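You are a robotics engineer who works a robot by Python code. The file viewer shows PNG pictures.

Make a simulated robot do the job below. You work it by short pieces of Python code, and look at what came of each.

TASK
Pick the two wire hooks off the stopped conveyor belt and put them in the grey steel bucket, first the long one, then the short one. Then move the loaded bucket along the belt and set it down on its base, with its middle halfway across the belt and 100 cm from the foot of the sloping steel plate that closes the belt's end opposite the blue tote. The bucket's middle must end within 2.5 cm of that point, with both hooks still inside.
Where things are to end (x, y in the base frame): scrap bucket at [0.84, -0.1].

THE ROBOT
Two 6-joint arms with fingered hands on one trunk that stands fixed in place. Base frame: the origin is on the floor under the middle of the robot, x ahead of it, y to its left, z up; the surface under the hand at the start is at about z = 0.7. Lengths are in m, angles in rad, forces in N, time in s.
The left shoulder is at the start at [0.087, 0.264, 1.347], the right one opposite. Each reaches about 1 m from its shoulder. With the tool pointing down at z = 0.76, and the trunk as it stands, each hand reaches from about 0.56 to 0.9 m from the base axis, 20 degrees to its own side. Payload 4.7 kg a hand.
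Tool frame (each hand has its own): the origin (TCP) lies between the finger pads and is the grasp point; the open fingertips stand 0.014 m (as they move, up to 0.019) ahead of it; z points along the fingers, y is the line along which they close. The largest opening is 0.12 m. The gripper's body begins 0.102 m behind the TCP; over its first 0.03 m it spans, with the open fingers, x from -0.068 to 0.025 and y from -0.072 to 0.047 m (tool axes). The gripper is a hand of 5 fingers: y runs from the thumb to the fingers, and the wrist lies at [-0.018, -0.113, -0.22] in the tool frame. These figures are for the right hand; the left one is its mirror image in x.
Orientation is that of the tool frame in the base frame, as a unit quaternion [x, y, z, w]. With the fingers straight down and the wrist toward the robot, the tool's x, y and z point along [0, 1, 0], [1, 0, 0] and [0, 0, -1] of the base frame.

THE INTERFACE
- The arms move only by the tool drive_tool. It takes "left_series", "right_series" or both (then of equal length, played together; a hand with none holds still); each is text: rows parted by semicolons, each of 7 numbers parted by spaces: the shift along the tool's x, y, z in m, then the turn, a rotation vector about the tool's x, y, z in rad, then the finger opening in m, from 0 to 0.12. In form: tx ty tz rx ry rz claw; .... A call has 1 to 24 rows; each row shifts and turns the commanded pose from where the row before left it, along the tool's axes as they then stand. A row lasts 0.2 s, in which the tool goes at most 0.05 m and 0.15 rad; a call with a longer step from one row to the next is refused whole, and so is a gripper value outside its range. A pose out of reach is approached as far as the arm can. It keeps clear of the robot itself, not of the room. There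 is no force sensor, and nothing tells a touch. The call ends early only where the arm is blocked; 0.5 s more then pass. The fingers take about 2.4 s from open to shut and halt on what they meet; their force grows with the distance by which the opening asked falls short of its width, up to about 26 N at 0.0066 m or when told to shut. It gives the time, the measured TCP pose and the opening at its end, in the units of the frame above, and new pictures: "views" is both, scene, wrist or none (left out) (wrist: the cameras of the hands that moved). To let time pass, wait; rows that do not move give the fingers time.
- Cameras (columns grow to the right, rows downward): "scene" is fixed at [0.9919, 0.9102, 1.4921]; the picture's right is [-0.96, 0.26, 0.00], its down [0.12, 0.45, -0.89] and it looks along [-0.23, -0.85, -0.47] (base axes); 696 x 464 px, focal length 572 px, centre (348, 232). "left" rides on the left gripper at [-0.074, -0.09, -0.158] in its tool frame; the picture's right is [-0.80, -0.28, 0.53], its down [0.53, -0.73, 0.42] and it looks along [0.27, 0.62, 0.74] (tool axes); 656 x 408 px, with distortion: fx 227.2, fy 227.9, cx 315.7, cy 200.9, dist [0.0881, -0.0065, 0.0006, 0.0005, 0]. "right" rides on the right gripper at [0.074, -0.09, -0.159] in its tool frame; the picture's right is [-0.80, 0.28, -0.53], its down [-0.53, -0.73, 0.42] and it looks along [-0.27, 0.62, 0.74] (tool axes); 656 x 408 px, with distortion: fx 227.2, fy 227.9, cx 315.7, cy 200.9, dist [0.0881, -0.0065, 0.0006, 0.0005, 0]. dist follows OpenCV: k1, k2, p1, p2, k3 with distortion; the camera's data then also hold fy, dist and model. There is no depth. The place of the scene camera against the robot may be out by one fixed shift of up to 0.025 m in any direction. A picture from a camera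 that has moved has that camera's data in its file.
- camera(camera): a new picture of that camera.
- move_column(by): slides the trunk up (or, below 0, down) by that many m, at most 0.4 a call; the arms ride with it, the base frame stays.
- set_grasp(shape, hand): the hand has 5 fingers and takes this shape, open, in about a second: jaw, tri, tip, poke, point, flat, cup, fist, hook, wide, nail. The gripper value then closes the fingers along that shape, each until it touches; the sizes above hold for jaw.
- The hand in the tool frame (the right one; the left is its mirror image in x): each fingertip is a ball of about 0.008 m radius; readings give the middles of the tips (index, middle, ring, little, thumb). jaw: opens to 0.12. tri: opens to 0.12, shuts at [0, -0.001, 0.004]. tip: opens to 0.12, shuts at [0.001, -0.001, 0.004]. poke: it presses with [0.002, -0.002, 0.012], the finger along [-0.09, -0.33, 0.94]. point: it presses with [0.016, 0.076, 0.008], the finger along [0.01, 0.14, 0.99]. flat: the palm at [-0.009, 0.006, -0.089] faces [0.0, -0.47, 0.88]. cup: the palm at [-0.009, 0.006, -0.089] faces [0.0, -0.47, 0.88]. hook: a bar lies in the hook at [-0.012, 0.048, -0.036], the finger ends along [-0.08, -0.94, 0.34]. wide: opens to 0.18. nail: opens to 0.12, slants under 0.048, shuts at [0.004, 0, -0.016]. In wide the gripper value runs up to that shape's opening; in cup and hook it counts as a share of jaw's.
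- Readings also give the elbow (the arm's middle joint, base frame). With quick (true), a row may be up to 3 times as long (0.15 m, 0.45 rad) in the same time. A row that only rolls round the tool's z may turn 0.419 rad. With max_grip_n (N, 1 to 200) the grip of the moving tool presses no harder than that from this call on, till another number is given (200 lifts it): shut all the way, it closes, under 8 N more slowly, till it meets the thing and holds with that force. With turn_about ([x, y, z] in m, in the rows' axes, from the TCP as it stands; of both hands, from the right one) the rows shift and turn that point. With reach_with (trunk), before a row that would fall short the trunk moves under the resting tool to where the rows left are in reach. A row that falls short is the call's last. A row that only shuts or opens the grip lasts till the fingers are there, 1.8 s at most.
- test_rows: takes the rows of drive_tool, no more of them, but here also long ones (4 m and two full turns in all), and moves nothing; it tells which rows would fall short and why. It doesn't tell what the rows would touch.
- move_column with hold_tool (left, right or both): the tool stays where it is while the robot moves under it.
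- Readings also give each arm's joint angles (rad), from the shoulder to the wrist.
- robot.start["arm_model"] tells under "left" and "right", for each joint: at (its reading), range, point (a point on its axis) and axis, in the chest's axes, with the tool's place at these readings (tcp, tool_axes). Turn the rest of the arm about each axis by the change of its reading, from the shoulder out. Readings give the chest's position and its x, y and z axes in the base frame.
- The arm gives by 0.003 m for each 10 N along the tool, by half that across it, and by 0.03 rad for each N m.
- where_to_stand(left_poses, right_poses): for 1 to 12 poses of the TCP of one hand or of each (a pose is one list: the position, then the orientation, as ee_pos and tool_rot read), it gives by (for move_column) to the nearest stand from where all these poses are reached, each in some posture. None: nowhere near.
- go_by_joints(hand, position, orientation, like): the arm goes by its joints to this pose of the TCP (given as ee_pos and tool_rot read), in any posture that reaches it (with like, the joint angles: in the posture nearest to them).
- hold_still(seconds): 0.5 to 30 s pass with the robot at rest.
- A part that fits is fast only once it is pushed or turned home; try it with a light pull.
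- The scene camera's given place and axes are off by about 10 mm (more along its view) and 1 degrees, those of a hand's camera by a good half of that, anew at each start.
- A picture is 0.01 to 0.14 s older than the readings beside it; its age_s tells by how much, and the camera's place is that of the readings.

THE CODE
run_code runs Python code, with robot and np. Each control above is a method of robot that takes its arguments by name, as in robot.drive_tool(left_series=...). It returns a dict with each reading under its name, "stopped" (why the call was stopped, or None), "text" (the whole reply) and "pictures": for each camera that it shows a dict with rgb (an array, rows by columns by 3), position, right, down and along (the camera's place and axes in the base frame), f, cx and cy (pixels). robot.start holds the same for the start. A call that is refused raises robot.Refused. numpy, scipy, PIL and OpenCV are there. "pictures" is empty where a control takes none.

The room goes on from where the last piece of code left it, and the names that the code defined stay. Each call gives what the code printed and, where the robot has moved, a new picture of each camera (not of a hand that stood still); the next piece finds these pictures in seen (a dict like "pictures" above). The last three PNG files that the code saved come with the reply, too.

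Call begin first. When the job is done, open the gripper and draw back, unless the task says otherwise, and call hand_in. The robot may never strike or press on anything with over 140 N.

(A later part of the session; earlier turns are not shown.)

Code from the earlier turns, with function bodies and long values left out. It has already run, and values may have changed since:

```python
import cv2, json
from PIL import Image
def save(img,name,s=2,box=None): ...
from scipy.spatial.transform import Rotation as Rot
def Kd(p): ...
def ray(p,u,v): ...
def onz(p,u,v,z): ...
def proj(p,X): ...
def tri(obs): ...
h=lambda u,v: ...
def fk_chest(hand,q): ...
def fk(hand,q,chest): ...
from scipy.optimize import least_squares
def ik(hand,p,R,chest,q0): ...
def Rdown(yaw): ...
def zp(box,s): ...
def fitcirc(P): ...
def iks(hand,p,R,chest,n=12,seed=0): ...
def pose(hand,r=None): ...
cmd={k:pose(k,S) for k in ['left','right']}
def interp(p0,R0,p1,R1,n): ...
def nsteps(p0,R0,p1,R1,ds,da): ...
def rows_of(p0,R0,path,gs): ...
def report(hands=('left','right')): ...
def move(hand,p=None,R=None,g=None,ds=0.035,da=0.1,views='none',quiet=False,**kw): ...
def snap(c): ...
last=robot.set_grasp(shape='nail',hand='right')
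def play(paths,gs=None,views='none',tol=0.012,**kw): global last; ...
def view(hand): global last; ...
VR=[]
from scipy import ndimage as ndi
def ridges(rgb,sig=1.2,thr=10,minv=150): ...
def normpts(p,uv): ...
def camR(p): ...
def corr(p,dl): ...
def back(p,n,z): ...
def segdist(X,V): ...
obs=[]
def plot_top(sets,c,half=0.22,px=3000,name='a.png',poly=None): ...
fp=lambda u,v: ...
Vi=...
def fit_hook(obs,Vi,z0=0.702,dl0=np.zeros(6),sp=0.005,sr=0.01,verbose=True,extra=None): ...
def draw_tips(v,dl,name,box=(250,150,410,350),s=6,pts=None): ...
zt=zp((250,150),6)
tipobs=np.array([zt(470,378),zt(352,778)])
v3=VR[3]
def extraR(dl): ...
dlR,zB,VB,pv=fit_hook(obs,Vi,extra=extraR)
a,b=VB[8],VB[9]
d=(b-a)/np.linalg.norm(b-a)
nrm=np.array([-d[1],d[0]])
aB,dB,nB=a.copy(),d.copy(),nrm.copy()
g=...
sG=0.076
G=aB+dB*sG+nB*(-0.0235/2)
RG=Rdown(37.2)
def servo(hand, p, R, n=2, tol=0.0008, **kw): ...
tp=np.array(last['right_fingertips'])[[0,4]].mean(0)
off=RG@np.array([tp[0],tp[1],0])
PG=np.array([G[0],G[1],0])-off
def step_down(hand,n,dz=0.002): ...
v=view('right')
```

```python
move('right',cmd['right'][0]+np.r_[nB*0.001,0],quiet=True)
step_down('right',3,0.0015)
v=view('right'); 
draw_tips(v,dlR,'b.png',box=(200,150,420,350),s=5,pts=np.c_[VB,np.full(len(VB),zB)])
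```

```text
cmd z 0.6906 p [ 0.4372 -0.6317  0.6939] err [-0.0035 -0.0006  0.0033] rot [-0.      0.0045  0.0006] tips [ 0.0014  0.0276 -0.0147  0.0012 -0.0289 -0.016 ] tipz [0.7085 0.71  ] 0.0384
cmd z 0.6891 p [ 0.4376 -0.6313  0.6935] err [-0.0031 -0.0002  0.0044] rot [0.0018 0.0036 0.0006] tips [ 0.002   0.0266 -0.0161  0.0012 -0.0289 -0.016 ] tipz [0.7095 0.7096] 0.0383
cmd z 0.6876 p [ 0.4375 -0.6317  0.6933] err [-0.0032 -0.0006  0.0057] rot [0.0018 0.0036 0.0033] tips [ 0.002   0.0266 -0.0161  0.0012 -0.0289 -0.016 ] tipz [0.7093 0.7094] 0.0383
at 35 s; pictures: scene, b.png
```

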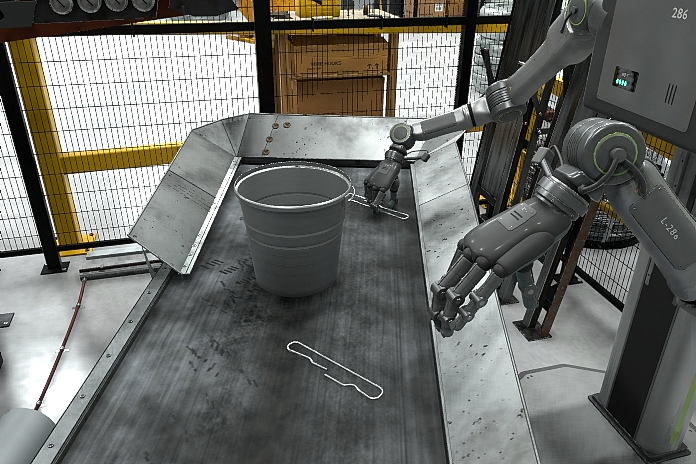

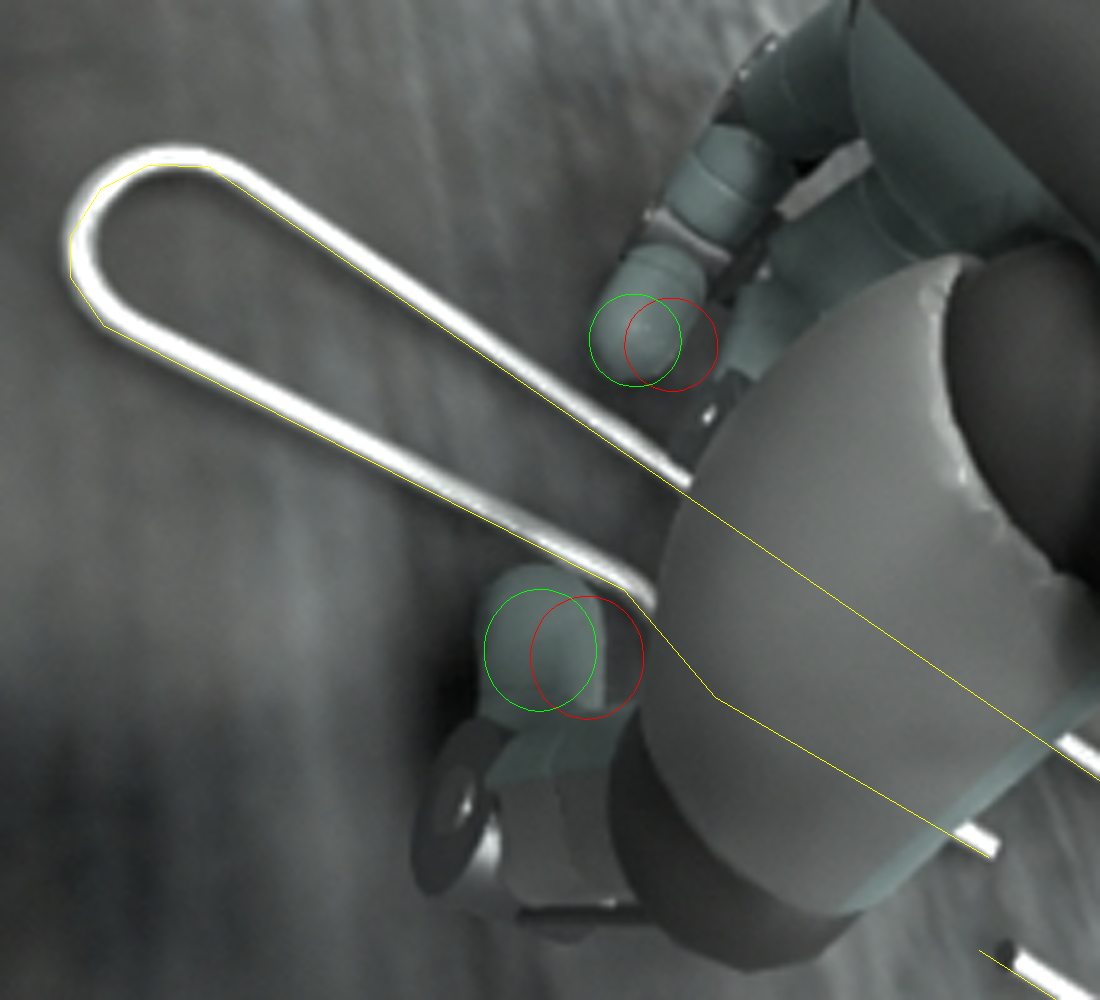

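```python
move('right',g=0.0,max_grip_n=5)
print(last['right_fingertips'])
move('right',g=0.0)
print(last['right_fingertips'])
v=view('right'); 
draw_tips(v,dlR,'b.png',box=(200,150,420,350),s=5,pts=np.c_[VB,np.full(len(VB),zB)])
```

```text
right t 35.9 p [ 0.4393 -0.6293  0.694 ] err [-0.0014  0.0018  0.0064] rot err [ 0.0045 -0.      0.0033] w 0.0289 q [-0.037  0.819  0.     1.091  1.571 -0.962 -1.349] chest [0.0035, 0.0004, 1.3386] stopped None
[[0.0025, 0.0196, -0.0156], [-0.01, -0.0052, -0.0561], [-0.03, -0.0086, -0.066], [-0.0438, -0.0102, -0.0735], [0.0017, -0.0241, -0.0157]]
right t 36.7 p [ 0.4378 -0.6319  0.6923] err [-0.0029 -0.0008  0.0047] rot err [ 0.0018  0.0036 -0.0012] w 0.0243 q [-0.037  0.819  0.     1.091  1.567 -0.963 -1.349] chest [0.0033, 0.0002, 1.3387] stopped None
[[0.0029, 0.019, -0.0161], [-0.0094, -0.0041, -0.063], [-0.029, -0.0086, -0.071], [-0.0423, -0.0085, -0.0787], [0.0018, -0.0219, -0.0173]]
at 37 s; pictures: scene, right, b.png
```

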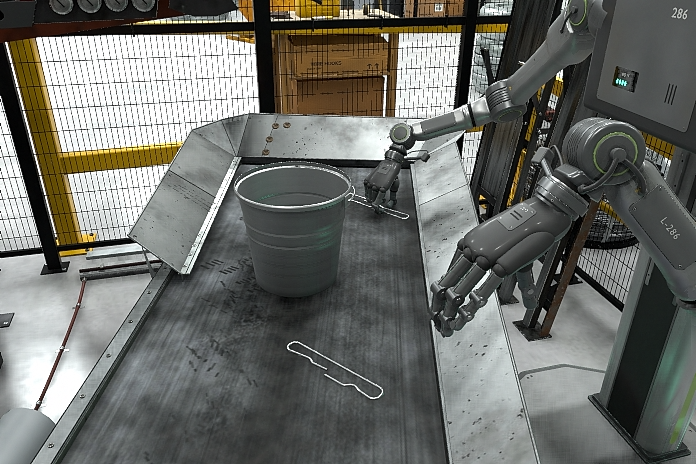

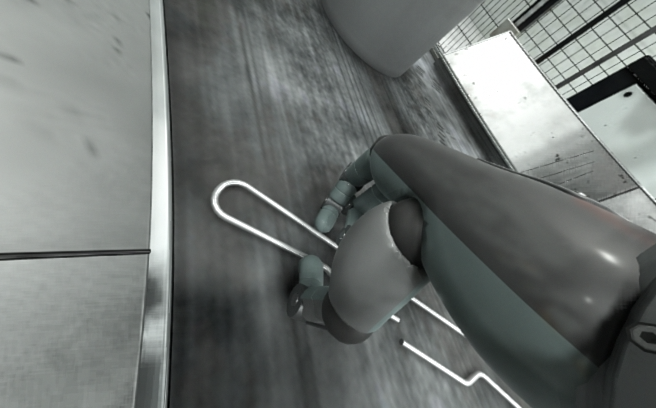

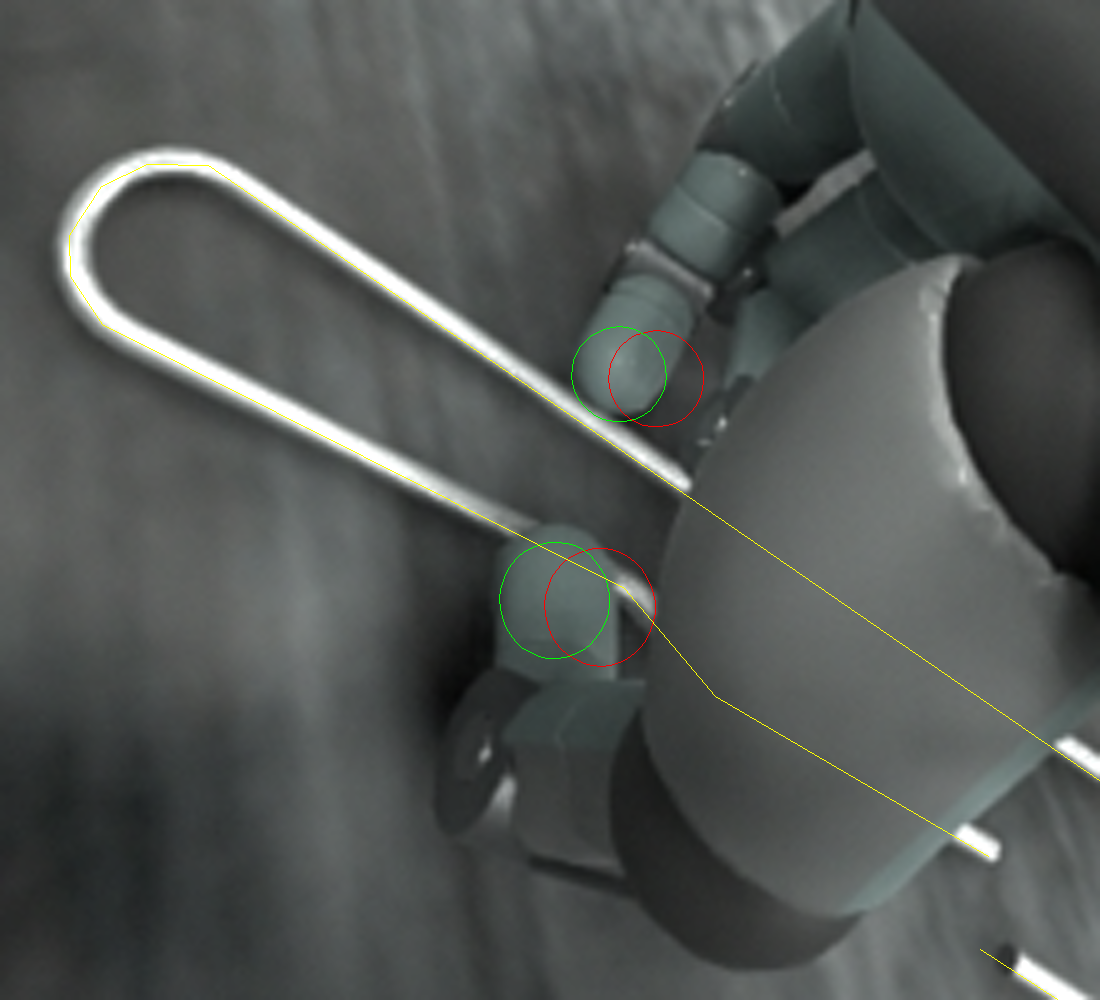

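```python
move('right',g=0.0)
move('right',cmd['right'][0]+[0,0,0.035],ds=0.006)
print(last['right_fingertips'])
v=view('right'); 
draw_tips(v,dlR,'b.png',box=(200,150,420,350),s=5,pts=np.c_[VB,np.full(len(VB),zB)])
save(snap('scene')['rgb'],'a.png',6,(310,130,460,240))
```

```text
right t 37.3 p [ 0.4378 -0.6319  0.6923] err [-0.0029 -0.0008  0.0047] rot err [0.0009 0.0018 0.0033] w 0.0243 q [-0.037  0.819  0.     1.091  1.567 -0.963 -1.349] chest [0.0032, 0.0002, 1.3387] stopped None
right t 39.0 p [ 0.4374 -0.6319  0.7257] err [-0.0033 -0.0008  0.0031] rot err [0.0018 0.0036 0.0015] w 0.0232 q [-0.077  0.871  0.     1.206  1.564 -0.965 -1.248] chest [0.0037, -0.0014, 1.3397] stopped None
[[0.0023, 0.0189, -0.0147], [-0.0106, -0.004, -0.0681], [-0.03, -0.0075, -0.076], [-0.0439, -0.0073, -0.0822], [0.0018, -0.0225, -0.0154]]
at 39 s; pictures: scene, right, b.png, a.png
```

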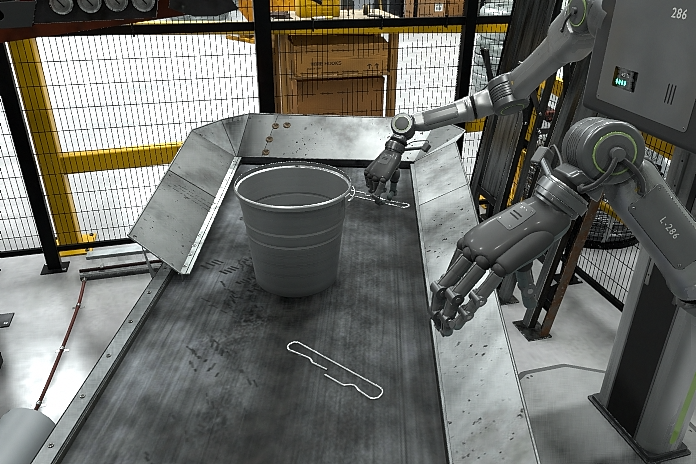

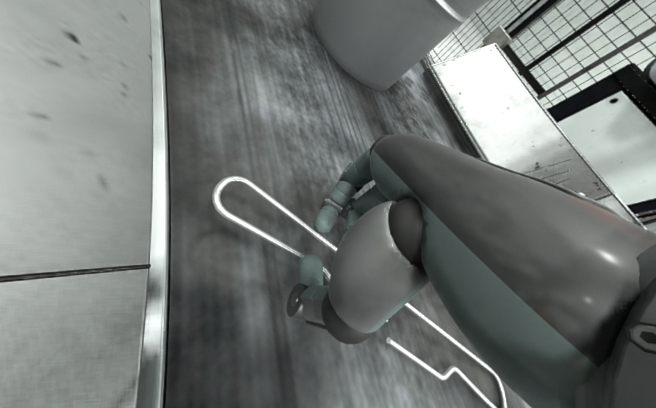

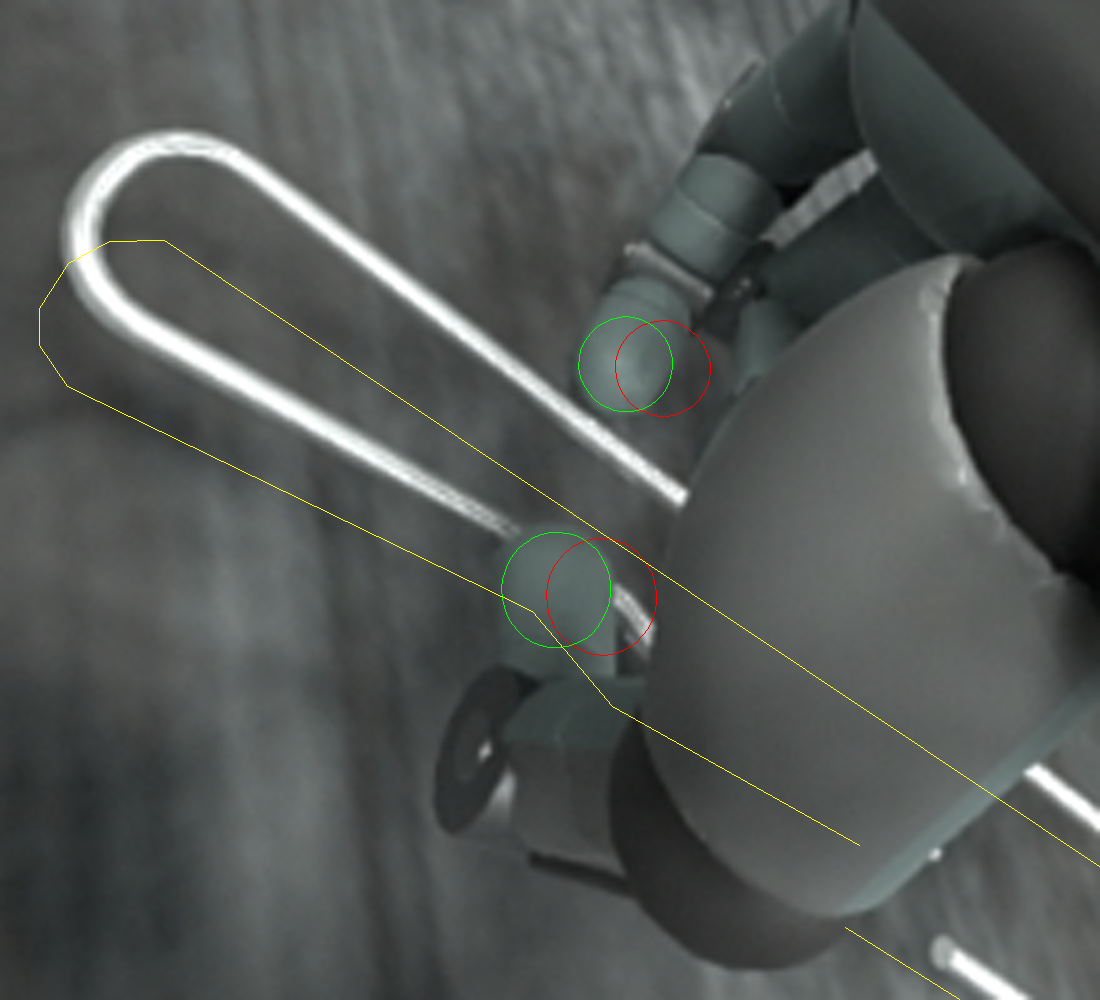

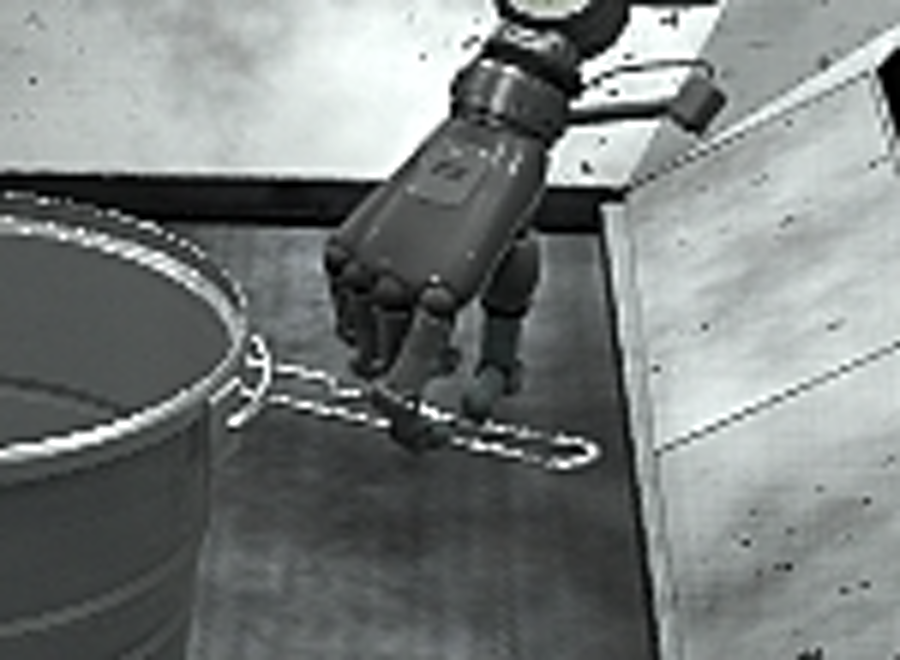

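```python
# hook model: origin at grip point, x along d (towards far end), y along n, z up
MB=np.c_[(VB-aB)@dB-sG,(VB-aB)@nB+0.0235/2,np.zeros(len(VB))]; MB[-1,0]+=0.006
def densify(M,step=0.002):
    out=[]
    for a,b in zip(M[:-1],M[1:]):
        n=max(1,int(np.linalg.norm(b-a)/step)); out+= [a+(b-a)*i/n for i in range(n)]
    return np.array(out+[M[-1]])
def fit_pose(M,views,p0,R0,gate=12,sp=0.01,sr=0.3,name=None):
    Md=densify(M,0.008); data=[]
    for v in views: data.append((v,ridges(v['rgb'],thr=v.get('thr',10),minv=v.get('minv',150))))
    x=np.zeros(6)
    W=lambda x:(p0+x[:3])+Md@(Rot.from_rotvec(x[3:]).as_matrix()@R0).T
    for gt in [gate,gate/2,3]:
        sel=[(v,uv[np.abs(segdist(uv,proj(v,W(x))))<gt]) for v,uv in data]
        def f(x):
            r=[]
            for v,uv in sel:
                if len(uv): 
                    d=segdist(uv,proj(v,W(x))); r.append(np.sign(d)*np.sqrt(2*(np.sqrt(1+d*d)-1))*0.3)
            return np.concatenate(r+[x[:3]/sp,x[3:]/sr])
        x=least_squares(f,x,x_scale=[.001]*3+[.01]*3).x
    if name:
        ims=[]
        for v,uv in sel:
            im=cv2.resize(v['rgb'],None,fx=2,fy=2,interpolation=cv2.INTER_CUBIC)
            cv2.polylines(im,[((proj(v,W(x))+.5)*2-.5).round().astype(np.int32)],False,(255,0,0),1); ims.append(im)
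        Image.fromarray(ims[0]).save(name)
    return p0+x[:3],Rot.from_rotvec(x[3:]).as_matrix()@R0,[len(uv) for v,uv in sel]
RH0=np.stack([np.r_[dB,0],np.r_[nB,0],[0,0,1]],1)
pt,Rt=v['tcp']
ph,Rh,ns=fit_pose(MB,[corr(v,dlR)],pt+Rt@[0.002,-0.001,-0.009],RH0@Rot.from_euler('y',0.115).as_matrix(),name='a.png')
print(ns,'grip pt in tool',Rt.T@(ph-pt),'axes in tool\n',Rt.T@Rh,'far end',ph+Rh@MB[12])
def Rt_(yaw,tilt): return Rdown(yaw)@Rot.from_euler('y',tilt,degrees=True).as_matrix()
ch=np.array(last['chest position'])
for yaw,xy in [(37,(0.437,-0.63)),(15,(0.52,-0.58)),(0,(0.59,-0.575)),(0,(0.59,-0.52))]:
    q=last['right_joint angles']
    for tilt in [10,30,45,60,75,85]:
        q,e=ik('right',np.array([*xy,0.695+0.285*np.sin(np.radians(tilt))]),Rt_(yaw,tilt),ch,q)
        print(yaw,xy,tilt,q,round(e,4))
```

```text
[644] grip pt in tool [ 0.0006 -0.0021 -0.0062] axes in tool
 [[-0.9943 -0.0368 -0.1005]
 [-0.0366  0.9993 -0.0042]
 [ 0.1005 -0.0005 -0.9949]] far end [ 0.5877 -0.8726  0.703 ]
37 (0.437, -0.63) 10 [ 0.022   0.8858  0.      1.046   1.649  -1.1612 -1.2528] 0.0
37 (0.437, -0.63) 30 [ 0.1874  0.9676  0.      0.8458  1.7764 -1.5539 -1.1133] 0.0
37 (0.437, -0.63) 45 [ 0.3781  0.9757  0.      0.5463  1.7699 -1.851  -1.0744] 0.0
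37 (0.437, -0.63) 60 [ 0.4364  0.9834  0.      0.4514  1.8361 -2.0071 -0.9244] 0.0215
37 (0.437, -0.63) 75 [ 0.3234  0.9944  0.      0.6153  2.0907 -2.0071 -0.623 ] 0.0585
37 (0.437, -0.63) 85 [ 0.2752  0.9811  0.      0.6551  2.2321 -2.0071 -0.46  ] 0.0787
15 (0.52, -0.58) 10 [ 0.0528  0.7862  0.      1.2215  1.3441 -0.9221 -0.6673] 0.0
15 (0.52, -0.58) 30 [ 0.1302  0.9166  0.      1.105   1.7327 -1.1814 -0.6448] 0.0
15 (0.52, -0.58) 45 [ 0.2158  0.9562  0.      0.9396  1.9383 -1.3926 -0.6162] 0.0
15 (0.52, -0.58) 60 [ 0.324   0.9522  0.      0.7124  2.0715 -1.6121 -0.5795] 0.0
15 (0.52, -0.58) 75 [ 0.5191  0.9121  0.      0.2889  2.0875 -1.8785 -0.6171] 0.0
15 (0.52, -0.58) 85 [ 0.5521  0.8891  0.      0.1705  2.1519 -1.9649 -0.5637] 0.0127
0 (0.59, -0.575) 10 [ 0.1644  0.7133  0.      1.1678  1.0787 -0.8423 -0.3173] 0.0
0 (0.59, -0.575) 30 [ 0.1936  0.8617  0.      1.1136  1.5727 -1.0029 -0.3641] 0.0
0 (0.59, -0.575) 45 [ 0.2389  0.9186  0.      0.9939  1.871  -1.1434 -0.3962] 0.0
0 (0.59, -0.575) 60 [ 0.3029  0.9286  0.      0.8227  2.0949 -1.3068 -0.4092] 0.0
0 (0.59, -0.575) 75 [ 0.3965  0.8986  0.      0.5781  2.2515 -1.497  -0.4181] 0.0
0 (0.59, -0.575) 85 [ 0.5738  0.8574  0.      0.1707  2.2632 -1.7211 -0.5102] 0.0006
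0 (0.59, -0.52) 10 [ 0.1316  0.6443  0.      1.3175  0.9153 -0.8787 -0.1612] 0.0
0 (0.59, -0.52) 30 [ 0.1466  0.8109  0.      1.2976  1.4372 -0.9717 -0.1892] 0.0
0 (0.59, -0.52) 45 [ 0.1717  0.881   0.      1.2112  1.7808 -1.0531 -0.2348] 0.0
0 (0.59, -0.52) 60 [ 0.2069  0.8998  0.      1.0864  2.0572 -1.1628 -0.2693] 0.0
0 (0.59, -0.52) 75 [ 0.2521  0.874   0.      0.9289  2.2699 -1.2941 -0.2849] 0.0
0 (0.59, -0.52) 85 [ 0.2918  0.8364  0.      0.7965  2.3828 -1.3953 -0.2904] 0.0
at 39 s; pictures: a.png
```

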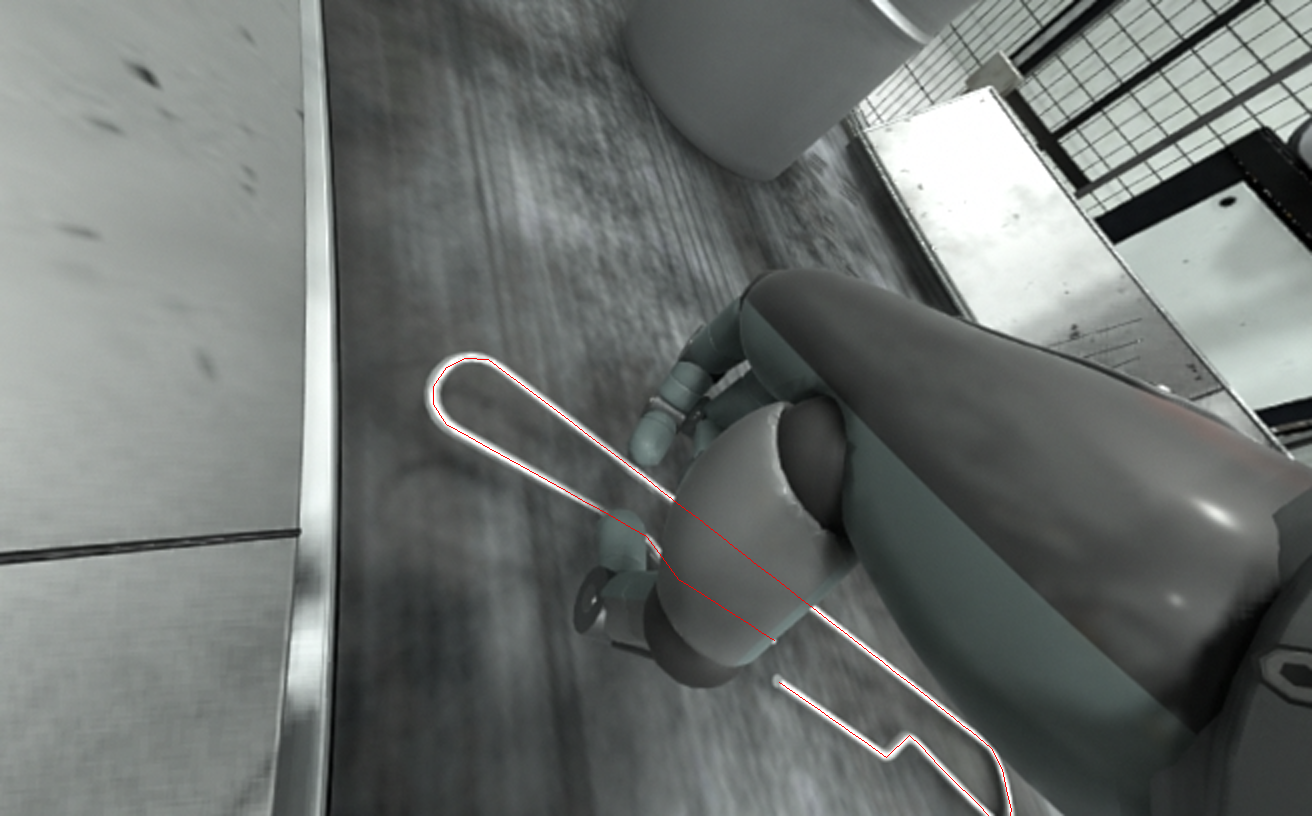

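```python
move('right',g=0.0,max_grip_n=10); move('right',g=0.0)
gt=np.array([0.001,-0.002,-0.008])  # pinch point in tool
E=np.array([0.5877,-0.8726,0.7025]); LB=0.283
def arc_pose(E,yawh,th,L,yawoff=2.5,tilt=None):
    a=np.radians(yawh); u=np.array([-np.sin(a),np.cos(a),0]); t=np.radians(th)
    g=E+L*(u*np.cos(t)+np.array([0,0,1.])*np.sin(t)); R=Rt_(yawh+yawoff,th if tilt is None else tilt)
    return g-R@gt,R
p,R=pose('right'); g=p+R@gt; print(g,np.linalg.norm(g-E),np.degrees(np.arctan2(-(g-E)[0],(g-E)[1])))
LB=np.linalg.norm(g-E); y0=np.degrees(np.arctan2(-(g-E)[0],(g-E)[1])); yo=37.2-y0
bias=cmd['right'][0]-p
path=[]
for s in np.linspace(0,1,5)[1:]:
    pp,RR=arc_pose(E,y0,6+4*s,LB,yo,tilt=10*s); path.append((pp+bias,RR))
for s in np.linspace(0,1,17)[1:]:
    pp,RR=arc_pose(E,y0+(-yo-y0)*s,10,LB,yo); path.append((pp+bias,RR))
play({'right':path}); report(['right'])
rel=(Rt.T@(ph-pt),Rt.T@Rh)
def hookpose(hand,M,dl,rel,name='a.png',**kw):
    v=view(hand); pt,Rt=v['tcp']
    ph,Rh,ns=fit_pose(M,[corr(v,dl)],pt+Rt@rel[0],Rt@rel[1],name=name,**kw)
    W=ph+M@Rh.T
    print(ns,'w',last[hand+'_width'],'grip pt in tool',Rt.T@(ph-pt),'axis in tool',(Rt.T@Rh)[:,0],'y',(Rt.T@Rh)[:,1],'axis',Rh[:,0],'lowest',W[W[:,2].argmin()],'highest',W[W[:,2].argmax()])
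    return (Rt.T@(ph-pt),Rt.T@Rh),W
rel,W=hookpose('right',MB,dlR,rel,gate=20)
```

```text
right t 39.6 p [ 0.4375 -0.6322  0.7255] err [-0.0032 -0.0011  0.0029] rot err [0.0027 0.0054 0.0015] w 0.0204 q [-0.077  0.871  0.     1.206  1.566 -0.967 -1.248] chest [0.0038, -0.0015, 1.3397] stopped None
right t 40.1 p [ 0.4379 -0.6318  0.7258] err [-0.0028 -0.0007  0.0032] rot err [0.0027 0.0054 0.0015] w 0.0201 q [-0.077  0.871  0.     1.206  1.566 -0.965 -1.246] chest [0.0038, -0.0015, 1.3397] stopped None
[ 0.4357 -0.6322  0.7338] 0.28611979441187413 32.29838557231823
right t 44.6 p [ 0.6149 -0.5921  0.7428] err [-0.0017 -0.0013  0.0019] rot err [0.0024 0.0041 0.0018] w 0.0 q [ 0.237  0.721  0.     1.058  1.122 -0.845 -0.391] chest [0.0057, -0.0013, 1.3386] stopped None
[75] w 0.0 grip pt in tool [ 0.0012 -0.0321  0.011 ] axis in tool [-0.9849  0.1601  0.0659] y [0.1691 0.9712 0.1678] axis [ 0.1608 -0.9576 -0.2389] lowest [ 0.6328 -0.8601  0.6639] highest [ 0.5592 -0.5104  0.7539]
at 45 s; pictures: scene, right, a.png
```

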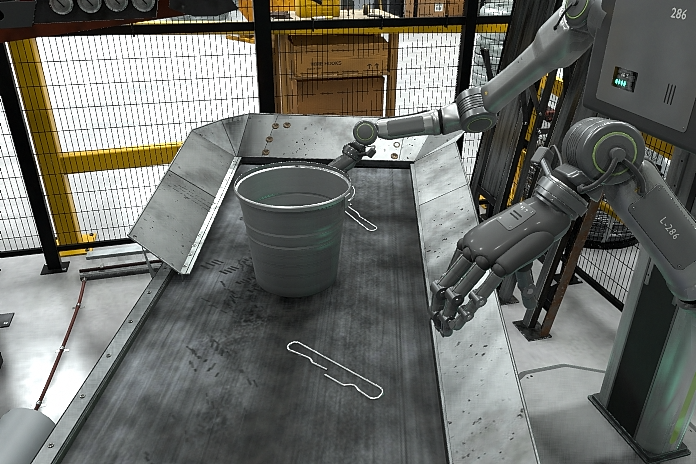

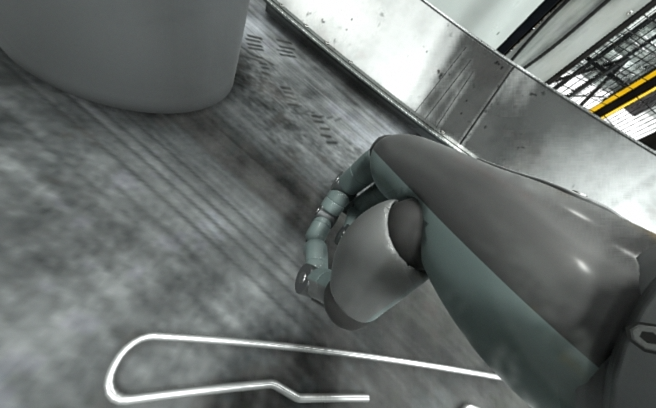

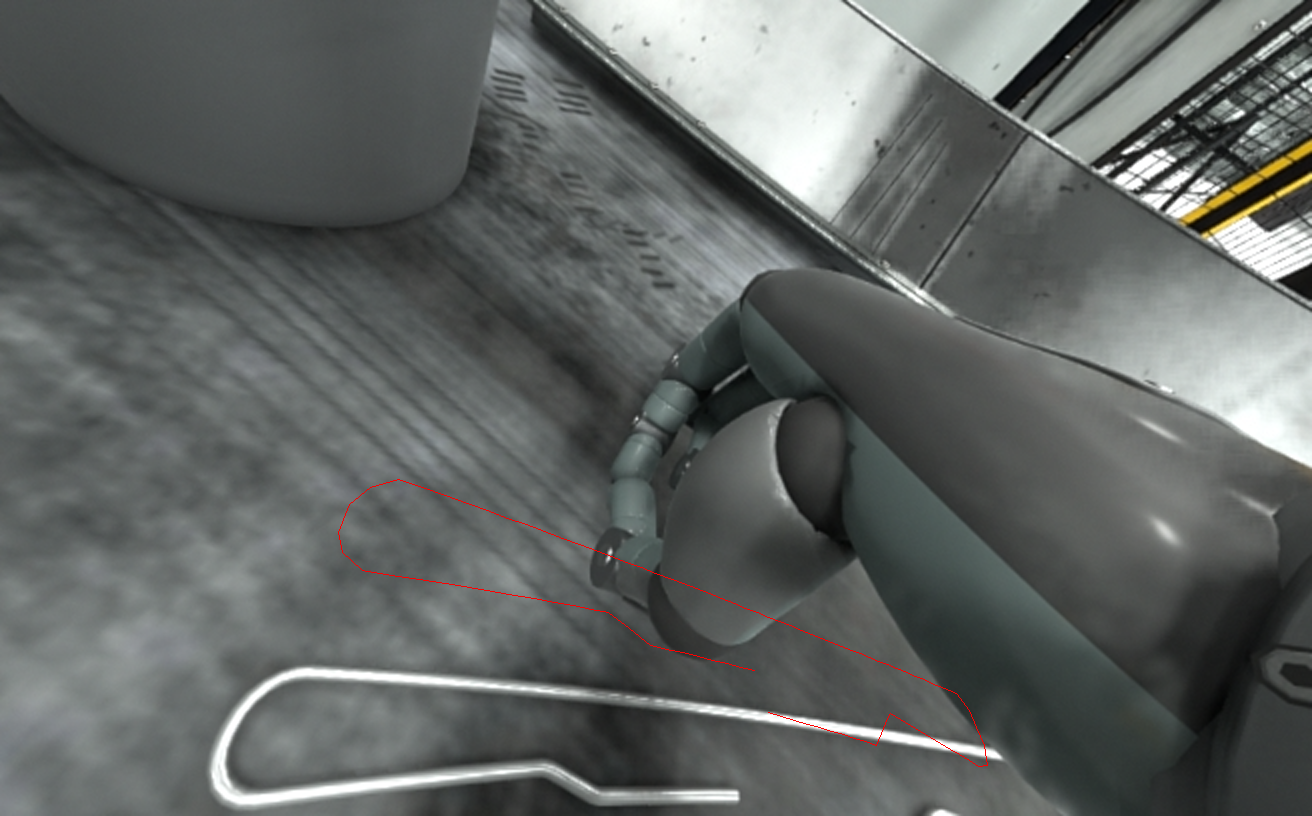

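```python
print(last['right_fingertips'])
vclosed=view('right')
move('right',(0.56,-0.62,0.84),Rdown(20),g=0.016,max_grip_n=5)
robot.hold_still(seconds=0.5)
v=view('right'); vv=corr(v,dlR)
uv=ridges(v['rgb']); X,t=back(vv,normpts(v,uv),0.7025); m=(t>0)&(np.abs(X[:,0]-0.55)<0.2)&(np.abs(X[:,1]+0.71)<0.22)
plot_top([X[m]],(0.55,-0.71),px=2000)
save(vclosed['rgb'],'b.png',8,(270,170,390,320))
```

```text
[[0.006, 0.0047, -0.0153], [-0.0099, -0.0046, -0.06], [-0.03, -0.0084, -0.0695], [-0.0435, -0.0089, -0.0768], [0.003, -0.0087, -0.0177]]
right t 46.1 p [ 0.5579 -0.6227  0.8414] err [-0.0021 -0.0027  0.0014] rot err [-0.0016  0.0011 -0.0009] w 0.0154 q [ 0.087  0.941  0.     1.386  1.271 -0.977 -0.579] chest [0.0052, -0.0016, 1.3386] stopped None
at 47 s; pictures: scene, right, a.png, b.png
```

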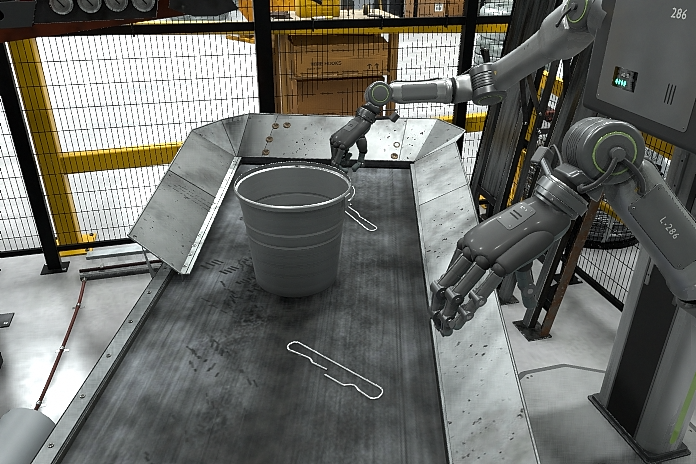

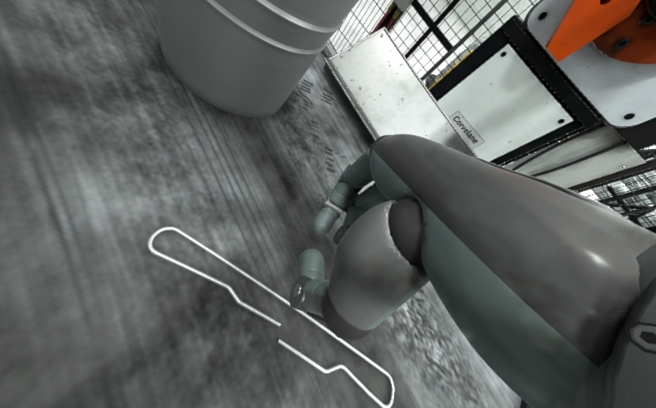

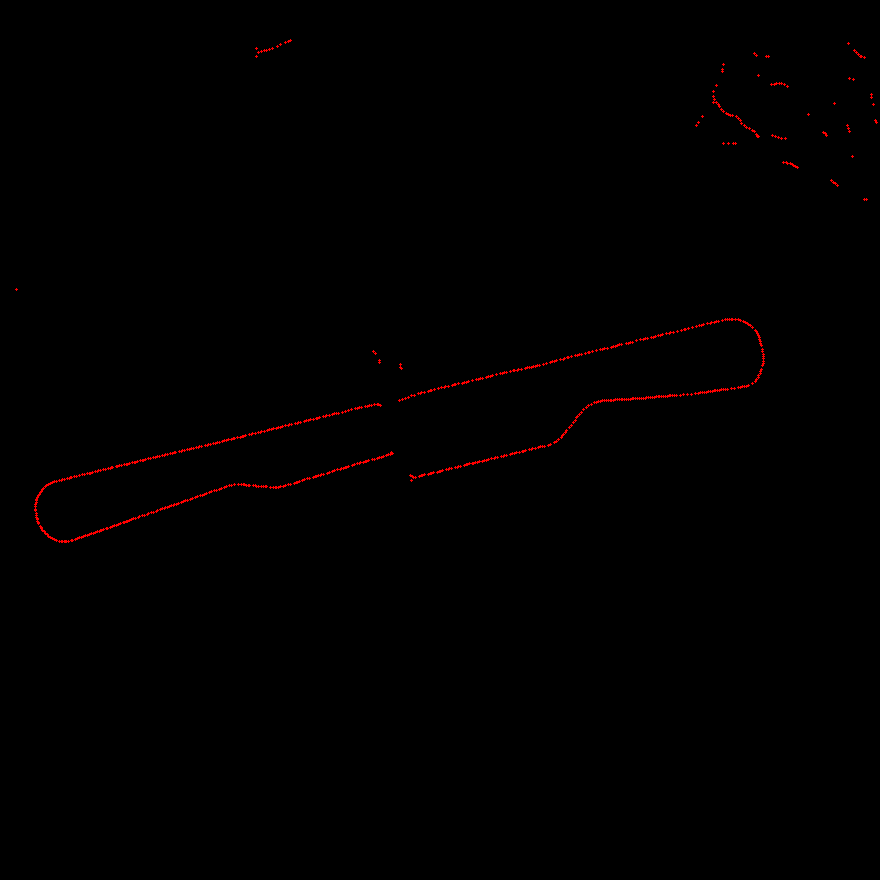

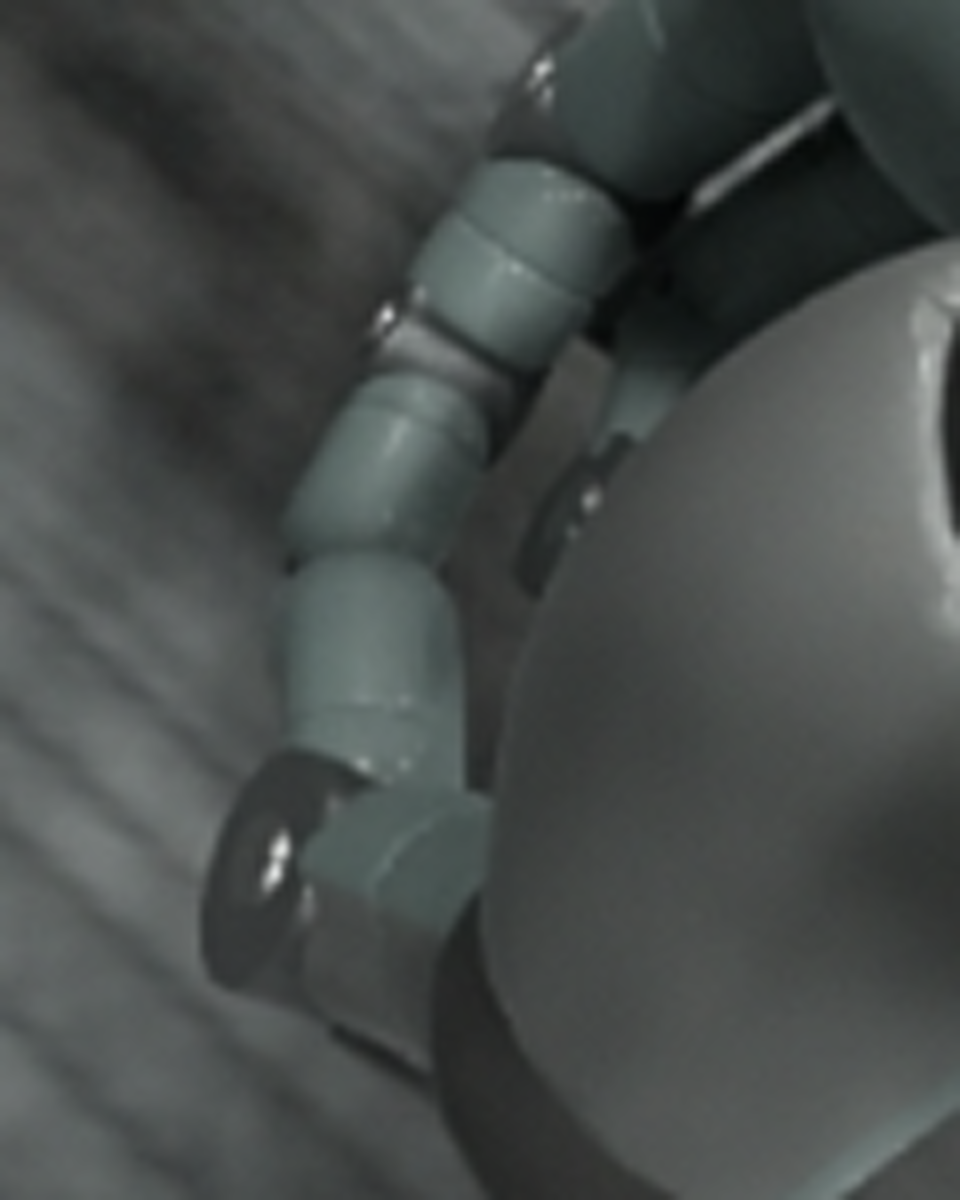

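```python
def fit_flat(M,views,x0,z=0.7025,gate=0.012):
    Xs=[]
    for vv in views:
        uv=ridges(vv['rgb']); X,t=back(vv,normpts(vv,uv),z); Xs.append(X[t>0][:,:2])
    X=np.vstack(Xs); x=np.array(x0,float)
    W=lambda x:x[:2]+M[:,:2]@np.array([[np.cos(x[2]),np.sin(x[2])],[-np.sin(x[2]),np.cos(x[2])]])
    for gt in [gate,0.005,0.002]:
        Y=X[np.abs(segdist(X,W(x)))<gt]
        x=least_squares(lambda x:segdist(Y,W(x))/0.001,x,loss='soft_l1').x
    print('flat fit',x[:2],np.degrees(x[2]),len(Y),segdist(Y,W(x)).std())
    return x,W(x)
xB,WB=fit_flat(MB,[vv],[0.532,-0.59,np.radians(-76.5)])
print(WB)
ch=np.array(last['chest position'])
for p,yaw in [((0.512,-0.508,0.69),-76),((0.53,-0.55,0.9),-76),((0.55,-0.65,1.0),-76),((0.55,-0.65,1.1),-76),((0.6,-0.55,1.1),-76),((0.7,-0.5,1.2),-45),((0.7,-0.5,1.3),-30),((0.775,-0.32,1.37),0),((0.775,-0.32,1.37),-30)]:
    for dz in [0,0.12]:
        print(p,yaw,dz,iks('right',p,Rdown(yaw),ch+[0,0,dz],n=5))
```

```text
flat fit [ 0.5349 -0.5914] -76.41781483029693 663 0.00035406034003418436
[[ 0.5431 -0.6866]
 [ 0.5263 -0.6296]
 [ 0.5281 -0.6075]
 [ 0.4992 -0.5243]
 [ 0.5009 -0.5166]
 [ 0.505  -0.5119]
 [ 0.5135 -0.5087]
 [ 0.5213 -0.5096]
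 [ 0.5285 -0.5147]
 [ 0.6084 -0.8454]
 [ 0.6109 -0.8573]
 [ 0.606  -0.8663]
 [ 0.5905 -0.8716]
 [ 0.5797 -0.8676]
 [ 0.5753 -0.8572]
 [ 0.5685 -0.784 ]
 [ 0.5484 -0.7677]
 [ 0.5306 -0.6953]]
(0.512, -0.508, 0.69) -76 0 [array([ 0.0824,  0.3048,  0.    ,  1.4976, -0.3235, -1.4362,  1.3685]), array([ 0.0823,  0.3049,  0.    ,  1.4975,  2.8183,  1.4362, -1.773 ])]
(0.512, -0.508, 0.69) -76 0.12 [array([ 0.1632,  0.2465,  0.    ,  1.0245, -0.4331, -1.0782,  1.5392])]
(0.53, -0.55, 0.9) -76 0 [array([ 0.1925,  0.6008,  0.    ,  1.8939, -0.0264, -1.9331,  1.3016])]
(0.53, -0.55, 0.9) -76 0.12 [array([ 0.1265,  0.4604,  0.    ,  1.6502, -0.1652, -1.6258,  1.318 ])]
(0.55, -0.65, 1.0) -76 0 [array([ 0.2779,  0.9394,  0.    ,  1.7963,  0.3282, -1.9051,  1.3552]), array([ 0.2779,  0.9394,  0.    ,  1.7962, -2.8132,  1.905 , -1.7864])]
(0.55, -0.65, 1.0) -76 0.12 [array([ 0.1978,  0.7604,  0.    ,  1.6374,  0.1355, -1.6811,  1.3173])]
(0.55, -0.65, 1.1) -76 0 []
(0.55, -0.65, 1.1) -76 0.12 [array([ 0.2605,  0.9088,  0.    ,  1.7767,  0.2937, -1.8719,  1.3477]), array([ 0.2604,  0.9087,  0.    ,  1.7766, -2.8477,  1.8719, -1.7939])]
(0.6, -0.55, 1.1) -76 0 []
(0.6, -0.55, 1.1) -76 0.12 []
(0.7, -0.5, 1.2) -45 0 []
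(0.7, -0.5, 1.2) -45 0.12 [array([ 0.6499,  0.6594,  0.    ,  1.6965,  0.1934, -1.8982,  0.8046])]
(0.7, -0.5, 1.3) -30 0 []
(0.7, -0.5, 1.3) -30 0.12 [array([ 0.7676,  0.8135,  0.    ,  1.718 ,  0.4832, -1.9238,  0.6534]), array([ 0.7675,  0.8135,  0.    ,  1.7179, -2.6582,  1.9238, -2.4881])]
(0.775, -0.32, 1.37) 0 0 []
(0.775, -0.32, 1.37) 0 0.12 [array([ 1.0611,  0.5312,  0.    ,  1.5424,  0.4861, -1.9305,  0.2697]), array([ 1.0611,  0.5311,  0.    ,  1.5423, -2.6553,  1.9305, -2.8718])]
(0.775, -0.32, 1.37) -30 0 []
(0.775, -0.32, 1.37) -30 0.12 []
at 47 s; pictures: none, as the robot has not moved
```

```python
def flatW(x,Ml): 
    Ml=np.atleast_2d(Ml); return x[:2]+Ml[:,:2]@np.array([[np.cos(x[2]),np.sin(x[2])],[-np.sin(x[2]),np.cos(x[2])]])
apexB=np.array([-0.0097-sG,-0.015+0.0235/2,0])
A=flatW(xB,apexB)[0]; yawA=np.degrees(xB[2])+2.5; RA=Rdown(yawA)
PA=np.r_[A,0]-RA@np.array([0.0035,-0.001,0])
print(A,PA)
move('right',(0.53,-0.56,0.80),Rdown(-30),g=0.016,da=0.13)
move('right',PA+[0,0,0.76],RA,g=0.014,da=0.13)
robot.hold_still(seconds=0.5); v1=view('right')
move('right',PA+[0,0,0.712],RA,ds=0.015)
last=robot.hold_still(seconds=0.5); v=view('right')
xB2,WB2=fit_flat(MB,[corr(v,dlR)],xB); print(flatW(xB2,apexB))
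xB3,WB3=fit_flat(MB,[corr(v1,dlR)],xB); print(flatW(xB3,apexB))
print(last['right_fingertips'])
draw_tips(v,dlR,'b.png',box=(200,150,420,350),s=5,pts=np.c_[WB2,np.full(len(VB),zB)])
```

```text
[ 0.5116 -0.5088] [ 0.5085 -0.5108  0.    ]
right t 49.2 p [ 0.5288 -0.5593  0.8024] err [-0.0012  0.0007  0.0024] rot err [-0.002   0.0035  0.    ] w 0.0156 q [-0.026  0.682  0.     1.768  0.288 -1.187  0.695] chest [0.0048, -0.0005, 1.3391] stopped None
right t 51.6 p [ 0.5077 -0.511   0.7607] err [-0.0008 -0.0002  0.0007] rot err [-0.0045  0.0034  0.0023] w 0.0145 q [ 0.063  0.368  0.     1.735 -0.258 -1.618  1.283] chest [0.0047, -0.0007, 1.3386] stopped None
right t 53.3 p [ 0.5057 -0.5108  0.7118] err [-0.0028 -0.     -0.0002] rot err [-0.0025  0.0037  0.0023] w 0.0145 q [ 0.054  0.332  0.     1.606 -0.295 -1.487  1.316] chest [0.0048, -0.0007, 1.3386] stopped None
flat fit [ 0.5345 -0.5898] -76.39132638490622 350 0.0003678588041615184
[[ 0.5111 -0.5073]]
flat fit [ 0.534  -0.5911] -76.25934551540432 401 0.00037399459161593164
[[ 0.5105 -0.5086]]
[[0.0032, 0.0156, -0.0153], [-0.01, -0.0043, -0.0561], [-0.031, -0.0082, -0.0666], [-0.0429, -0.0105, -0.074], [0.003, -0.016, -0.0155]]
at 54 s; pictures: scene, right, b.png
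```

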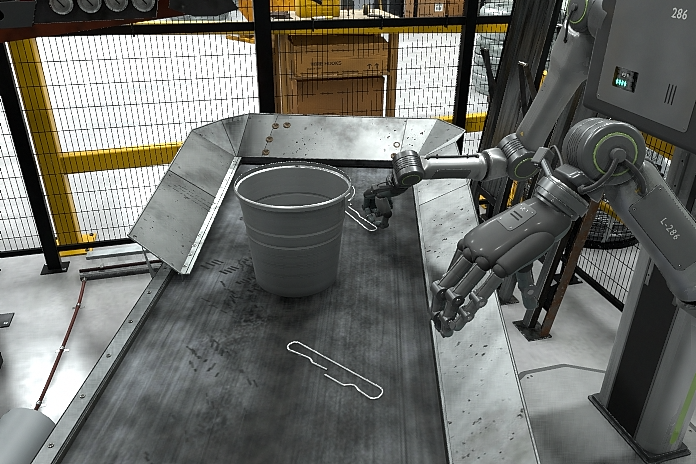

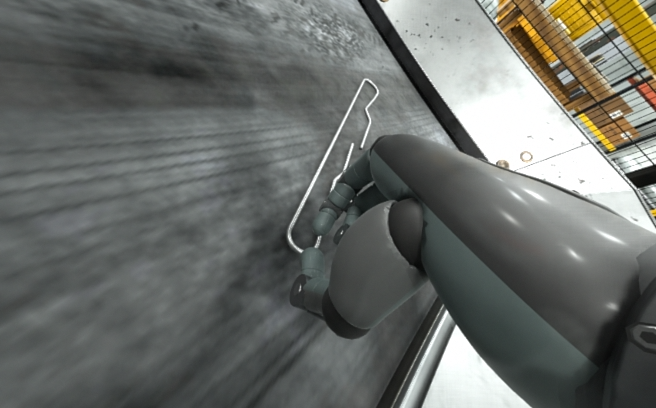

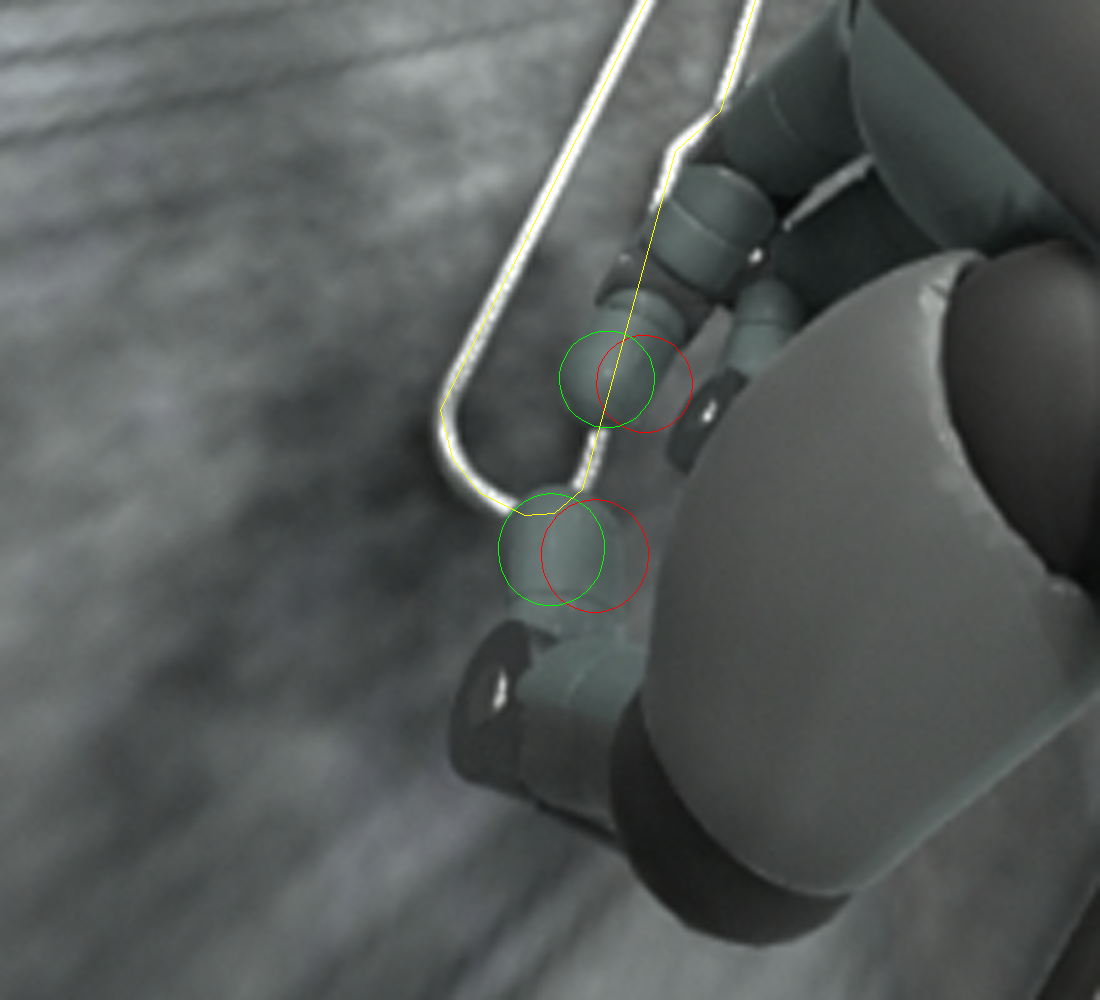

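```python
A=flatW(xB2,apexB)[0]; PA=np.r_[A,0]-RA@np.array([0.0035,-0.0005,0])
p,R=pose('right'); e=PA[:2]-p[:2]; print(e)
move('right',cmd['right'][0]+[e[0],e[1],-0.012],ds=0.006)
step_down('right',6,0.0018)
v=view('right'); xB2,WB2=fit_flat(MB,[corr(v,dlR)],xB)
pt,Rt=v['tcp']; print('apex in tool',Rt.T@(np.r_[flatW(xB2,apexB)[0],0.7025]-pt))
draw_tips(v,dlR,'b.png',box=(250,180,370,320),s=8,pts=np.c_[WB2,np.full(len(VB),zB)])
```

```text
[0.0021 0.0022]
right t 54.8 p [ 0.5091 -0.508   0.7012] err [-0.0015  0.0006  0.0012] rot err [-0.0045  0.0034  0.0023] w 0.0145 q [ 0.063  0.318  0.     1.567 -0.311 -1.457  1.325] chest [0.0048, -0.0006, 1.3386] stopped None
cmd z 0.6982 p [ 0.508  -0.5099  0.6994] err [-0.0026 -0.0013  0.0012] rot [-0.0045  0.0034  0.0023] tips [ 0.0032  0.0156 -0.0153  0.003  -0.016  -0.0155] tipz [0.7147 0.7148] 0.0145
cmd z 0.6964 p [ 0.5081 -0.5099  0.698 ] err [-0.0025 -0.0013  0.0016] rot [-0.0045  0.0034  0.0023] tips [ 0.0032  0.0156 -0.0153  0.003  -0.016  -0.0155] tipz [0.7133 0.7134] 0.0145
cmd z 0.6946 p [ 0.5084 -0.5084  0.696 ] err [-0.0022  0.0002  0.0014] rot [-0.0045  0.0034  0.0023] tips [ 0.0032  0.0156 -0.0153  0.003  -0.016  -0.0155] tipz [0.7113 0.7114] 0.0145
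cmd z 0.6928 p [ 0.5088 -0.5095  0.6954] err [-0.0018 -0.0009  0.0026] rot [-0.0045  0.0034  0.0023] tips [ 0.0032  0.0156 -0.0153  0.003  -0.016  -0.0155] tipz [0.7107 0.7108] 0.0145
cmd z 0.6910 p [ 0.5084 -0.5087  0.6943] err [-0.0022 -0.0001  0.0033] rot [-0.0045  0.0034  0.0023] tips [ 0.0032  0.0156 -0.0153  0.003  -0.016  -0.0155] tipz [0.7096 0.7097] 0.0146
cmd z 0.6892 p [ 0.5088 -0.5088  0.6939] err [-0.0018 -0.0002  0.0047] rot [-0.0062  0.0011  0.0023] tips [ 0.0035  0.015  -0.0148  0.003  -0.016  -0.0155] tipz [0.7088 0.7093] 0.0148
flat fit [ 0.5327 -0.5911] -76.40966055230815 304 0.0003703597920127309
apex in tool [ 0.0007  0.     -0.0086]
at 58 s; pictures: scene, right, b.png
```

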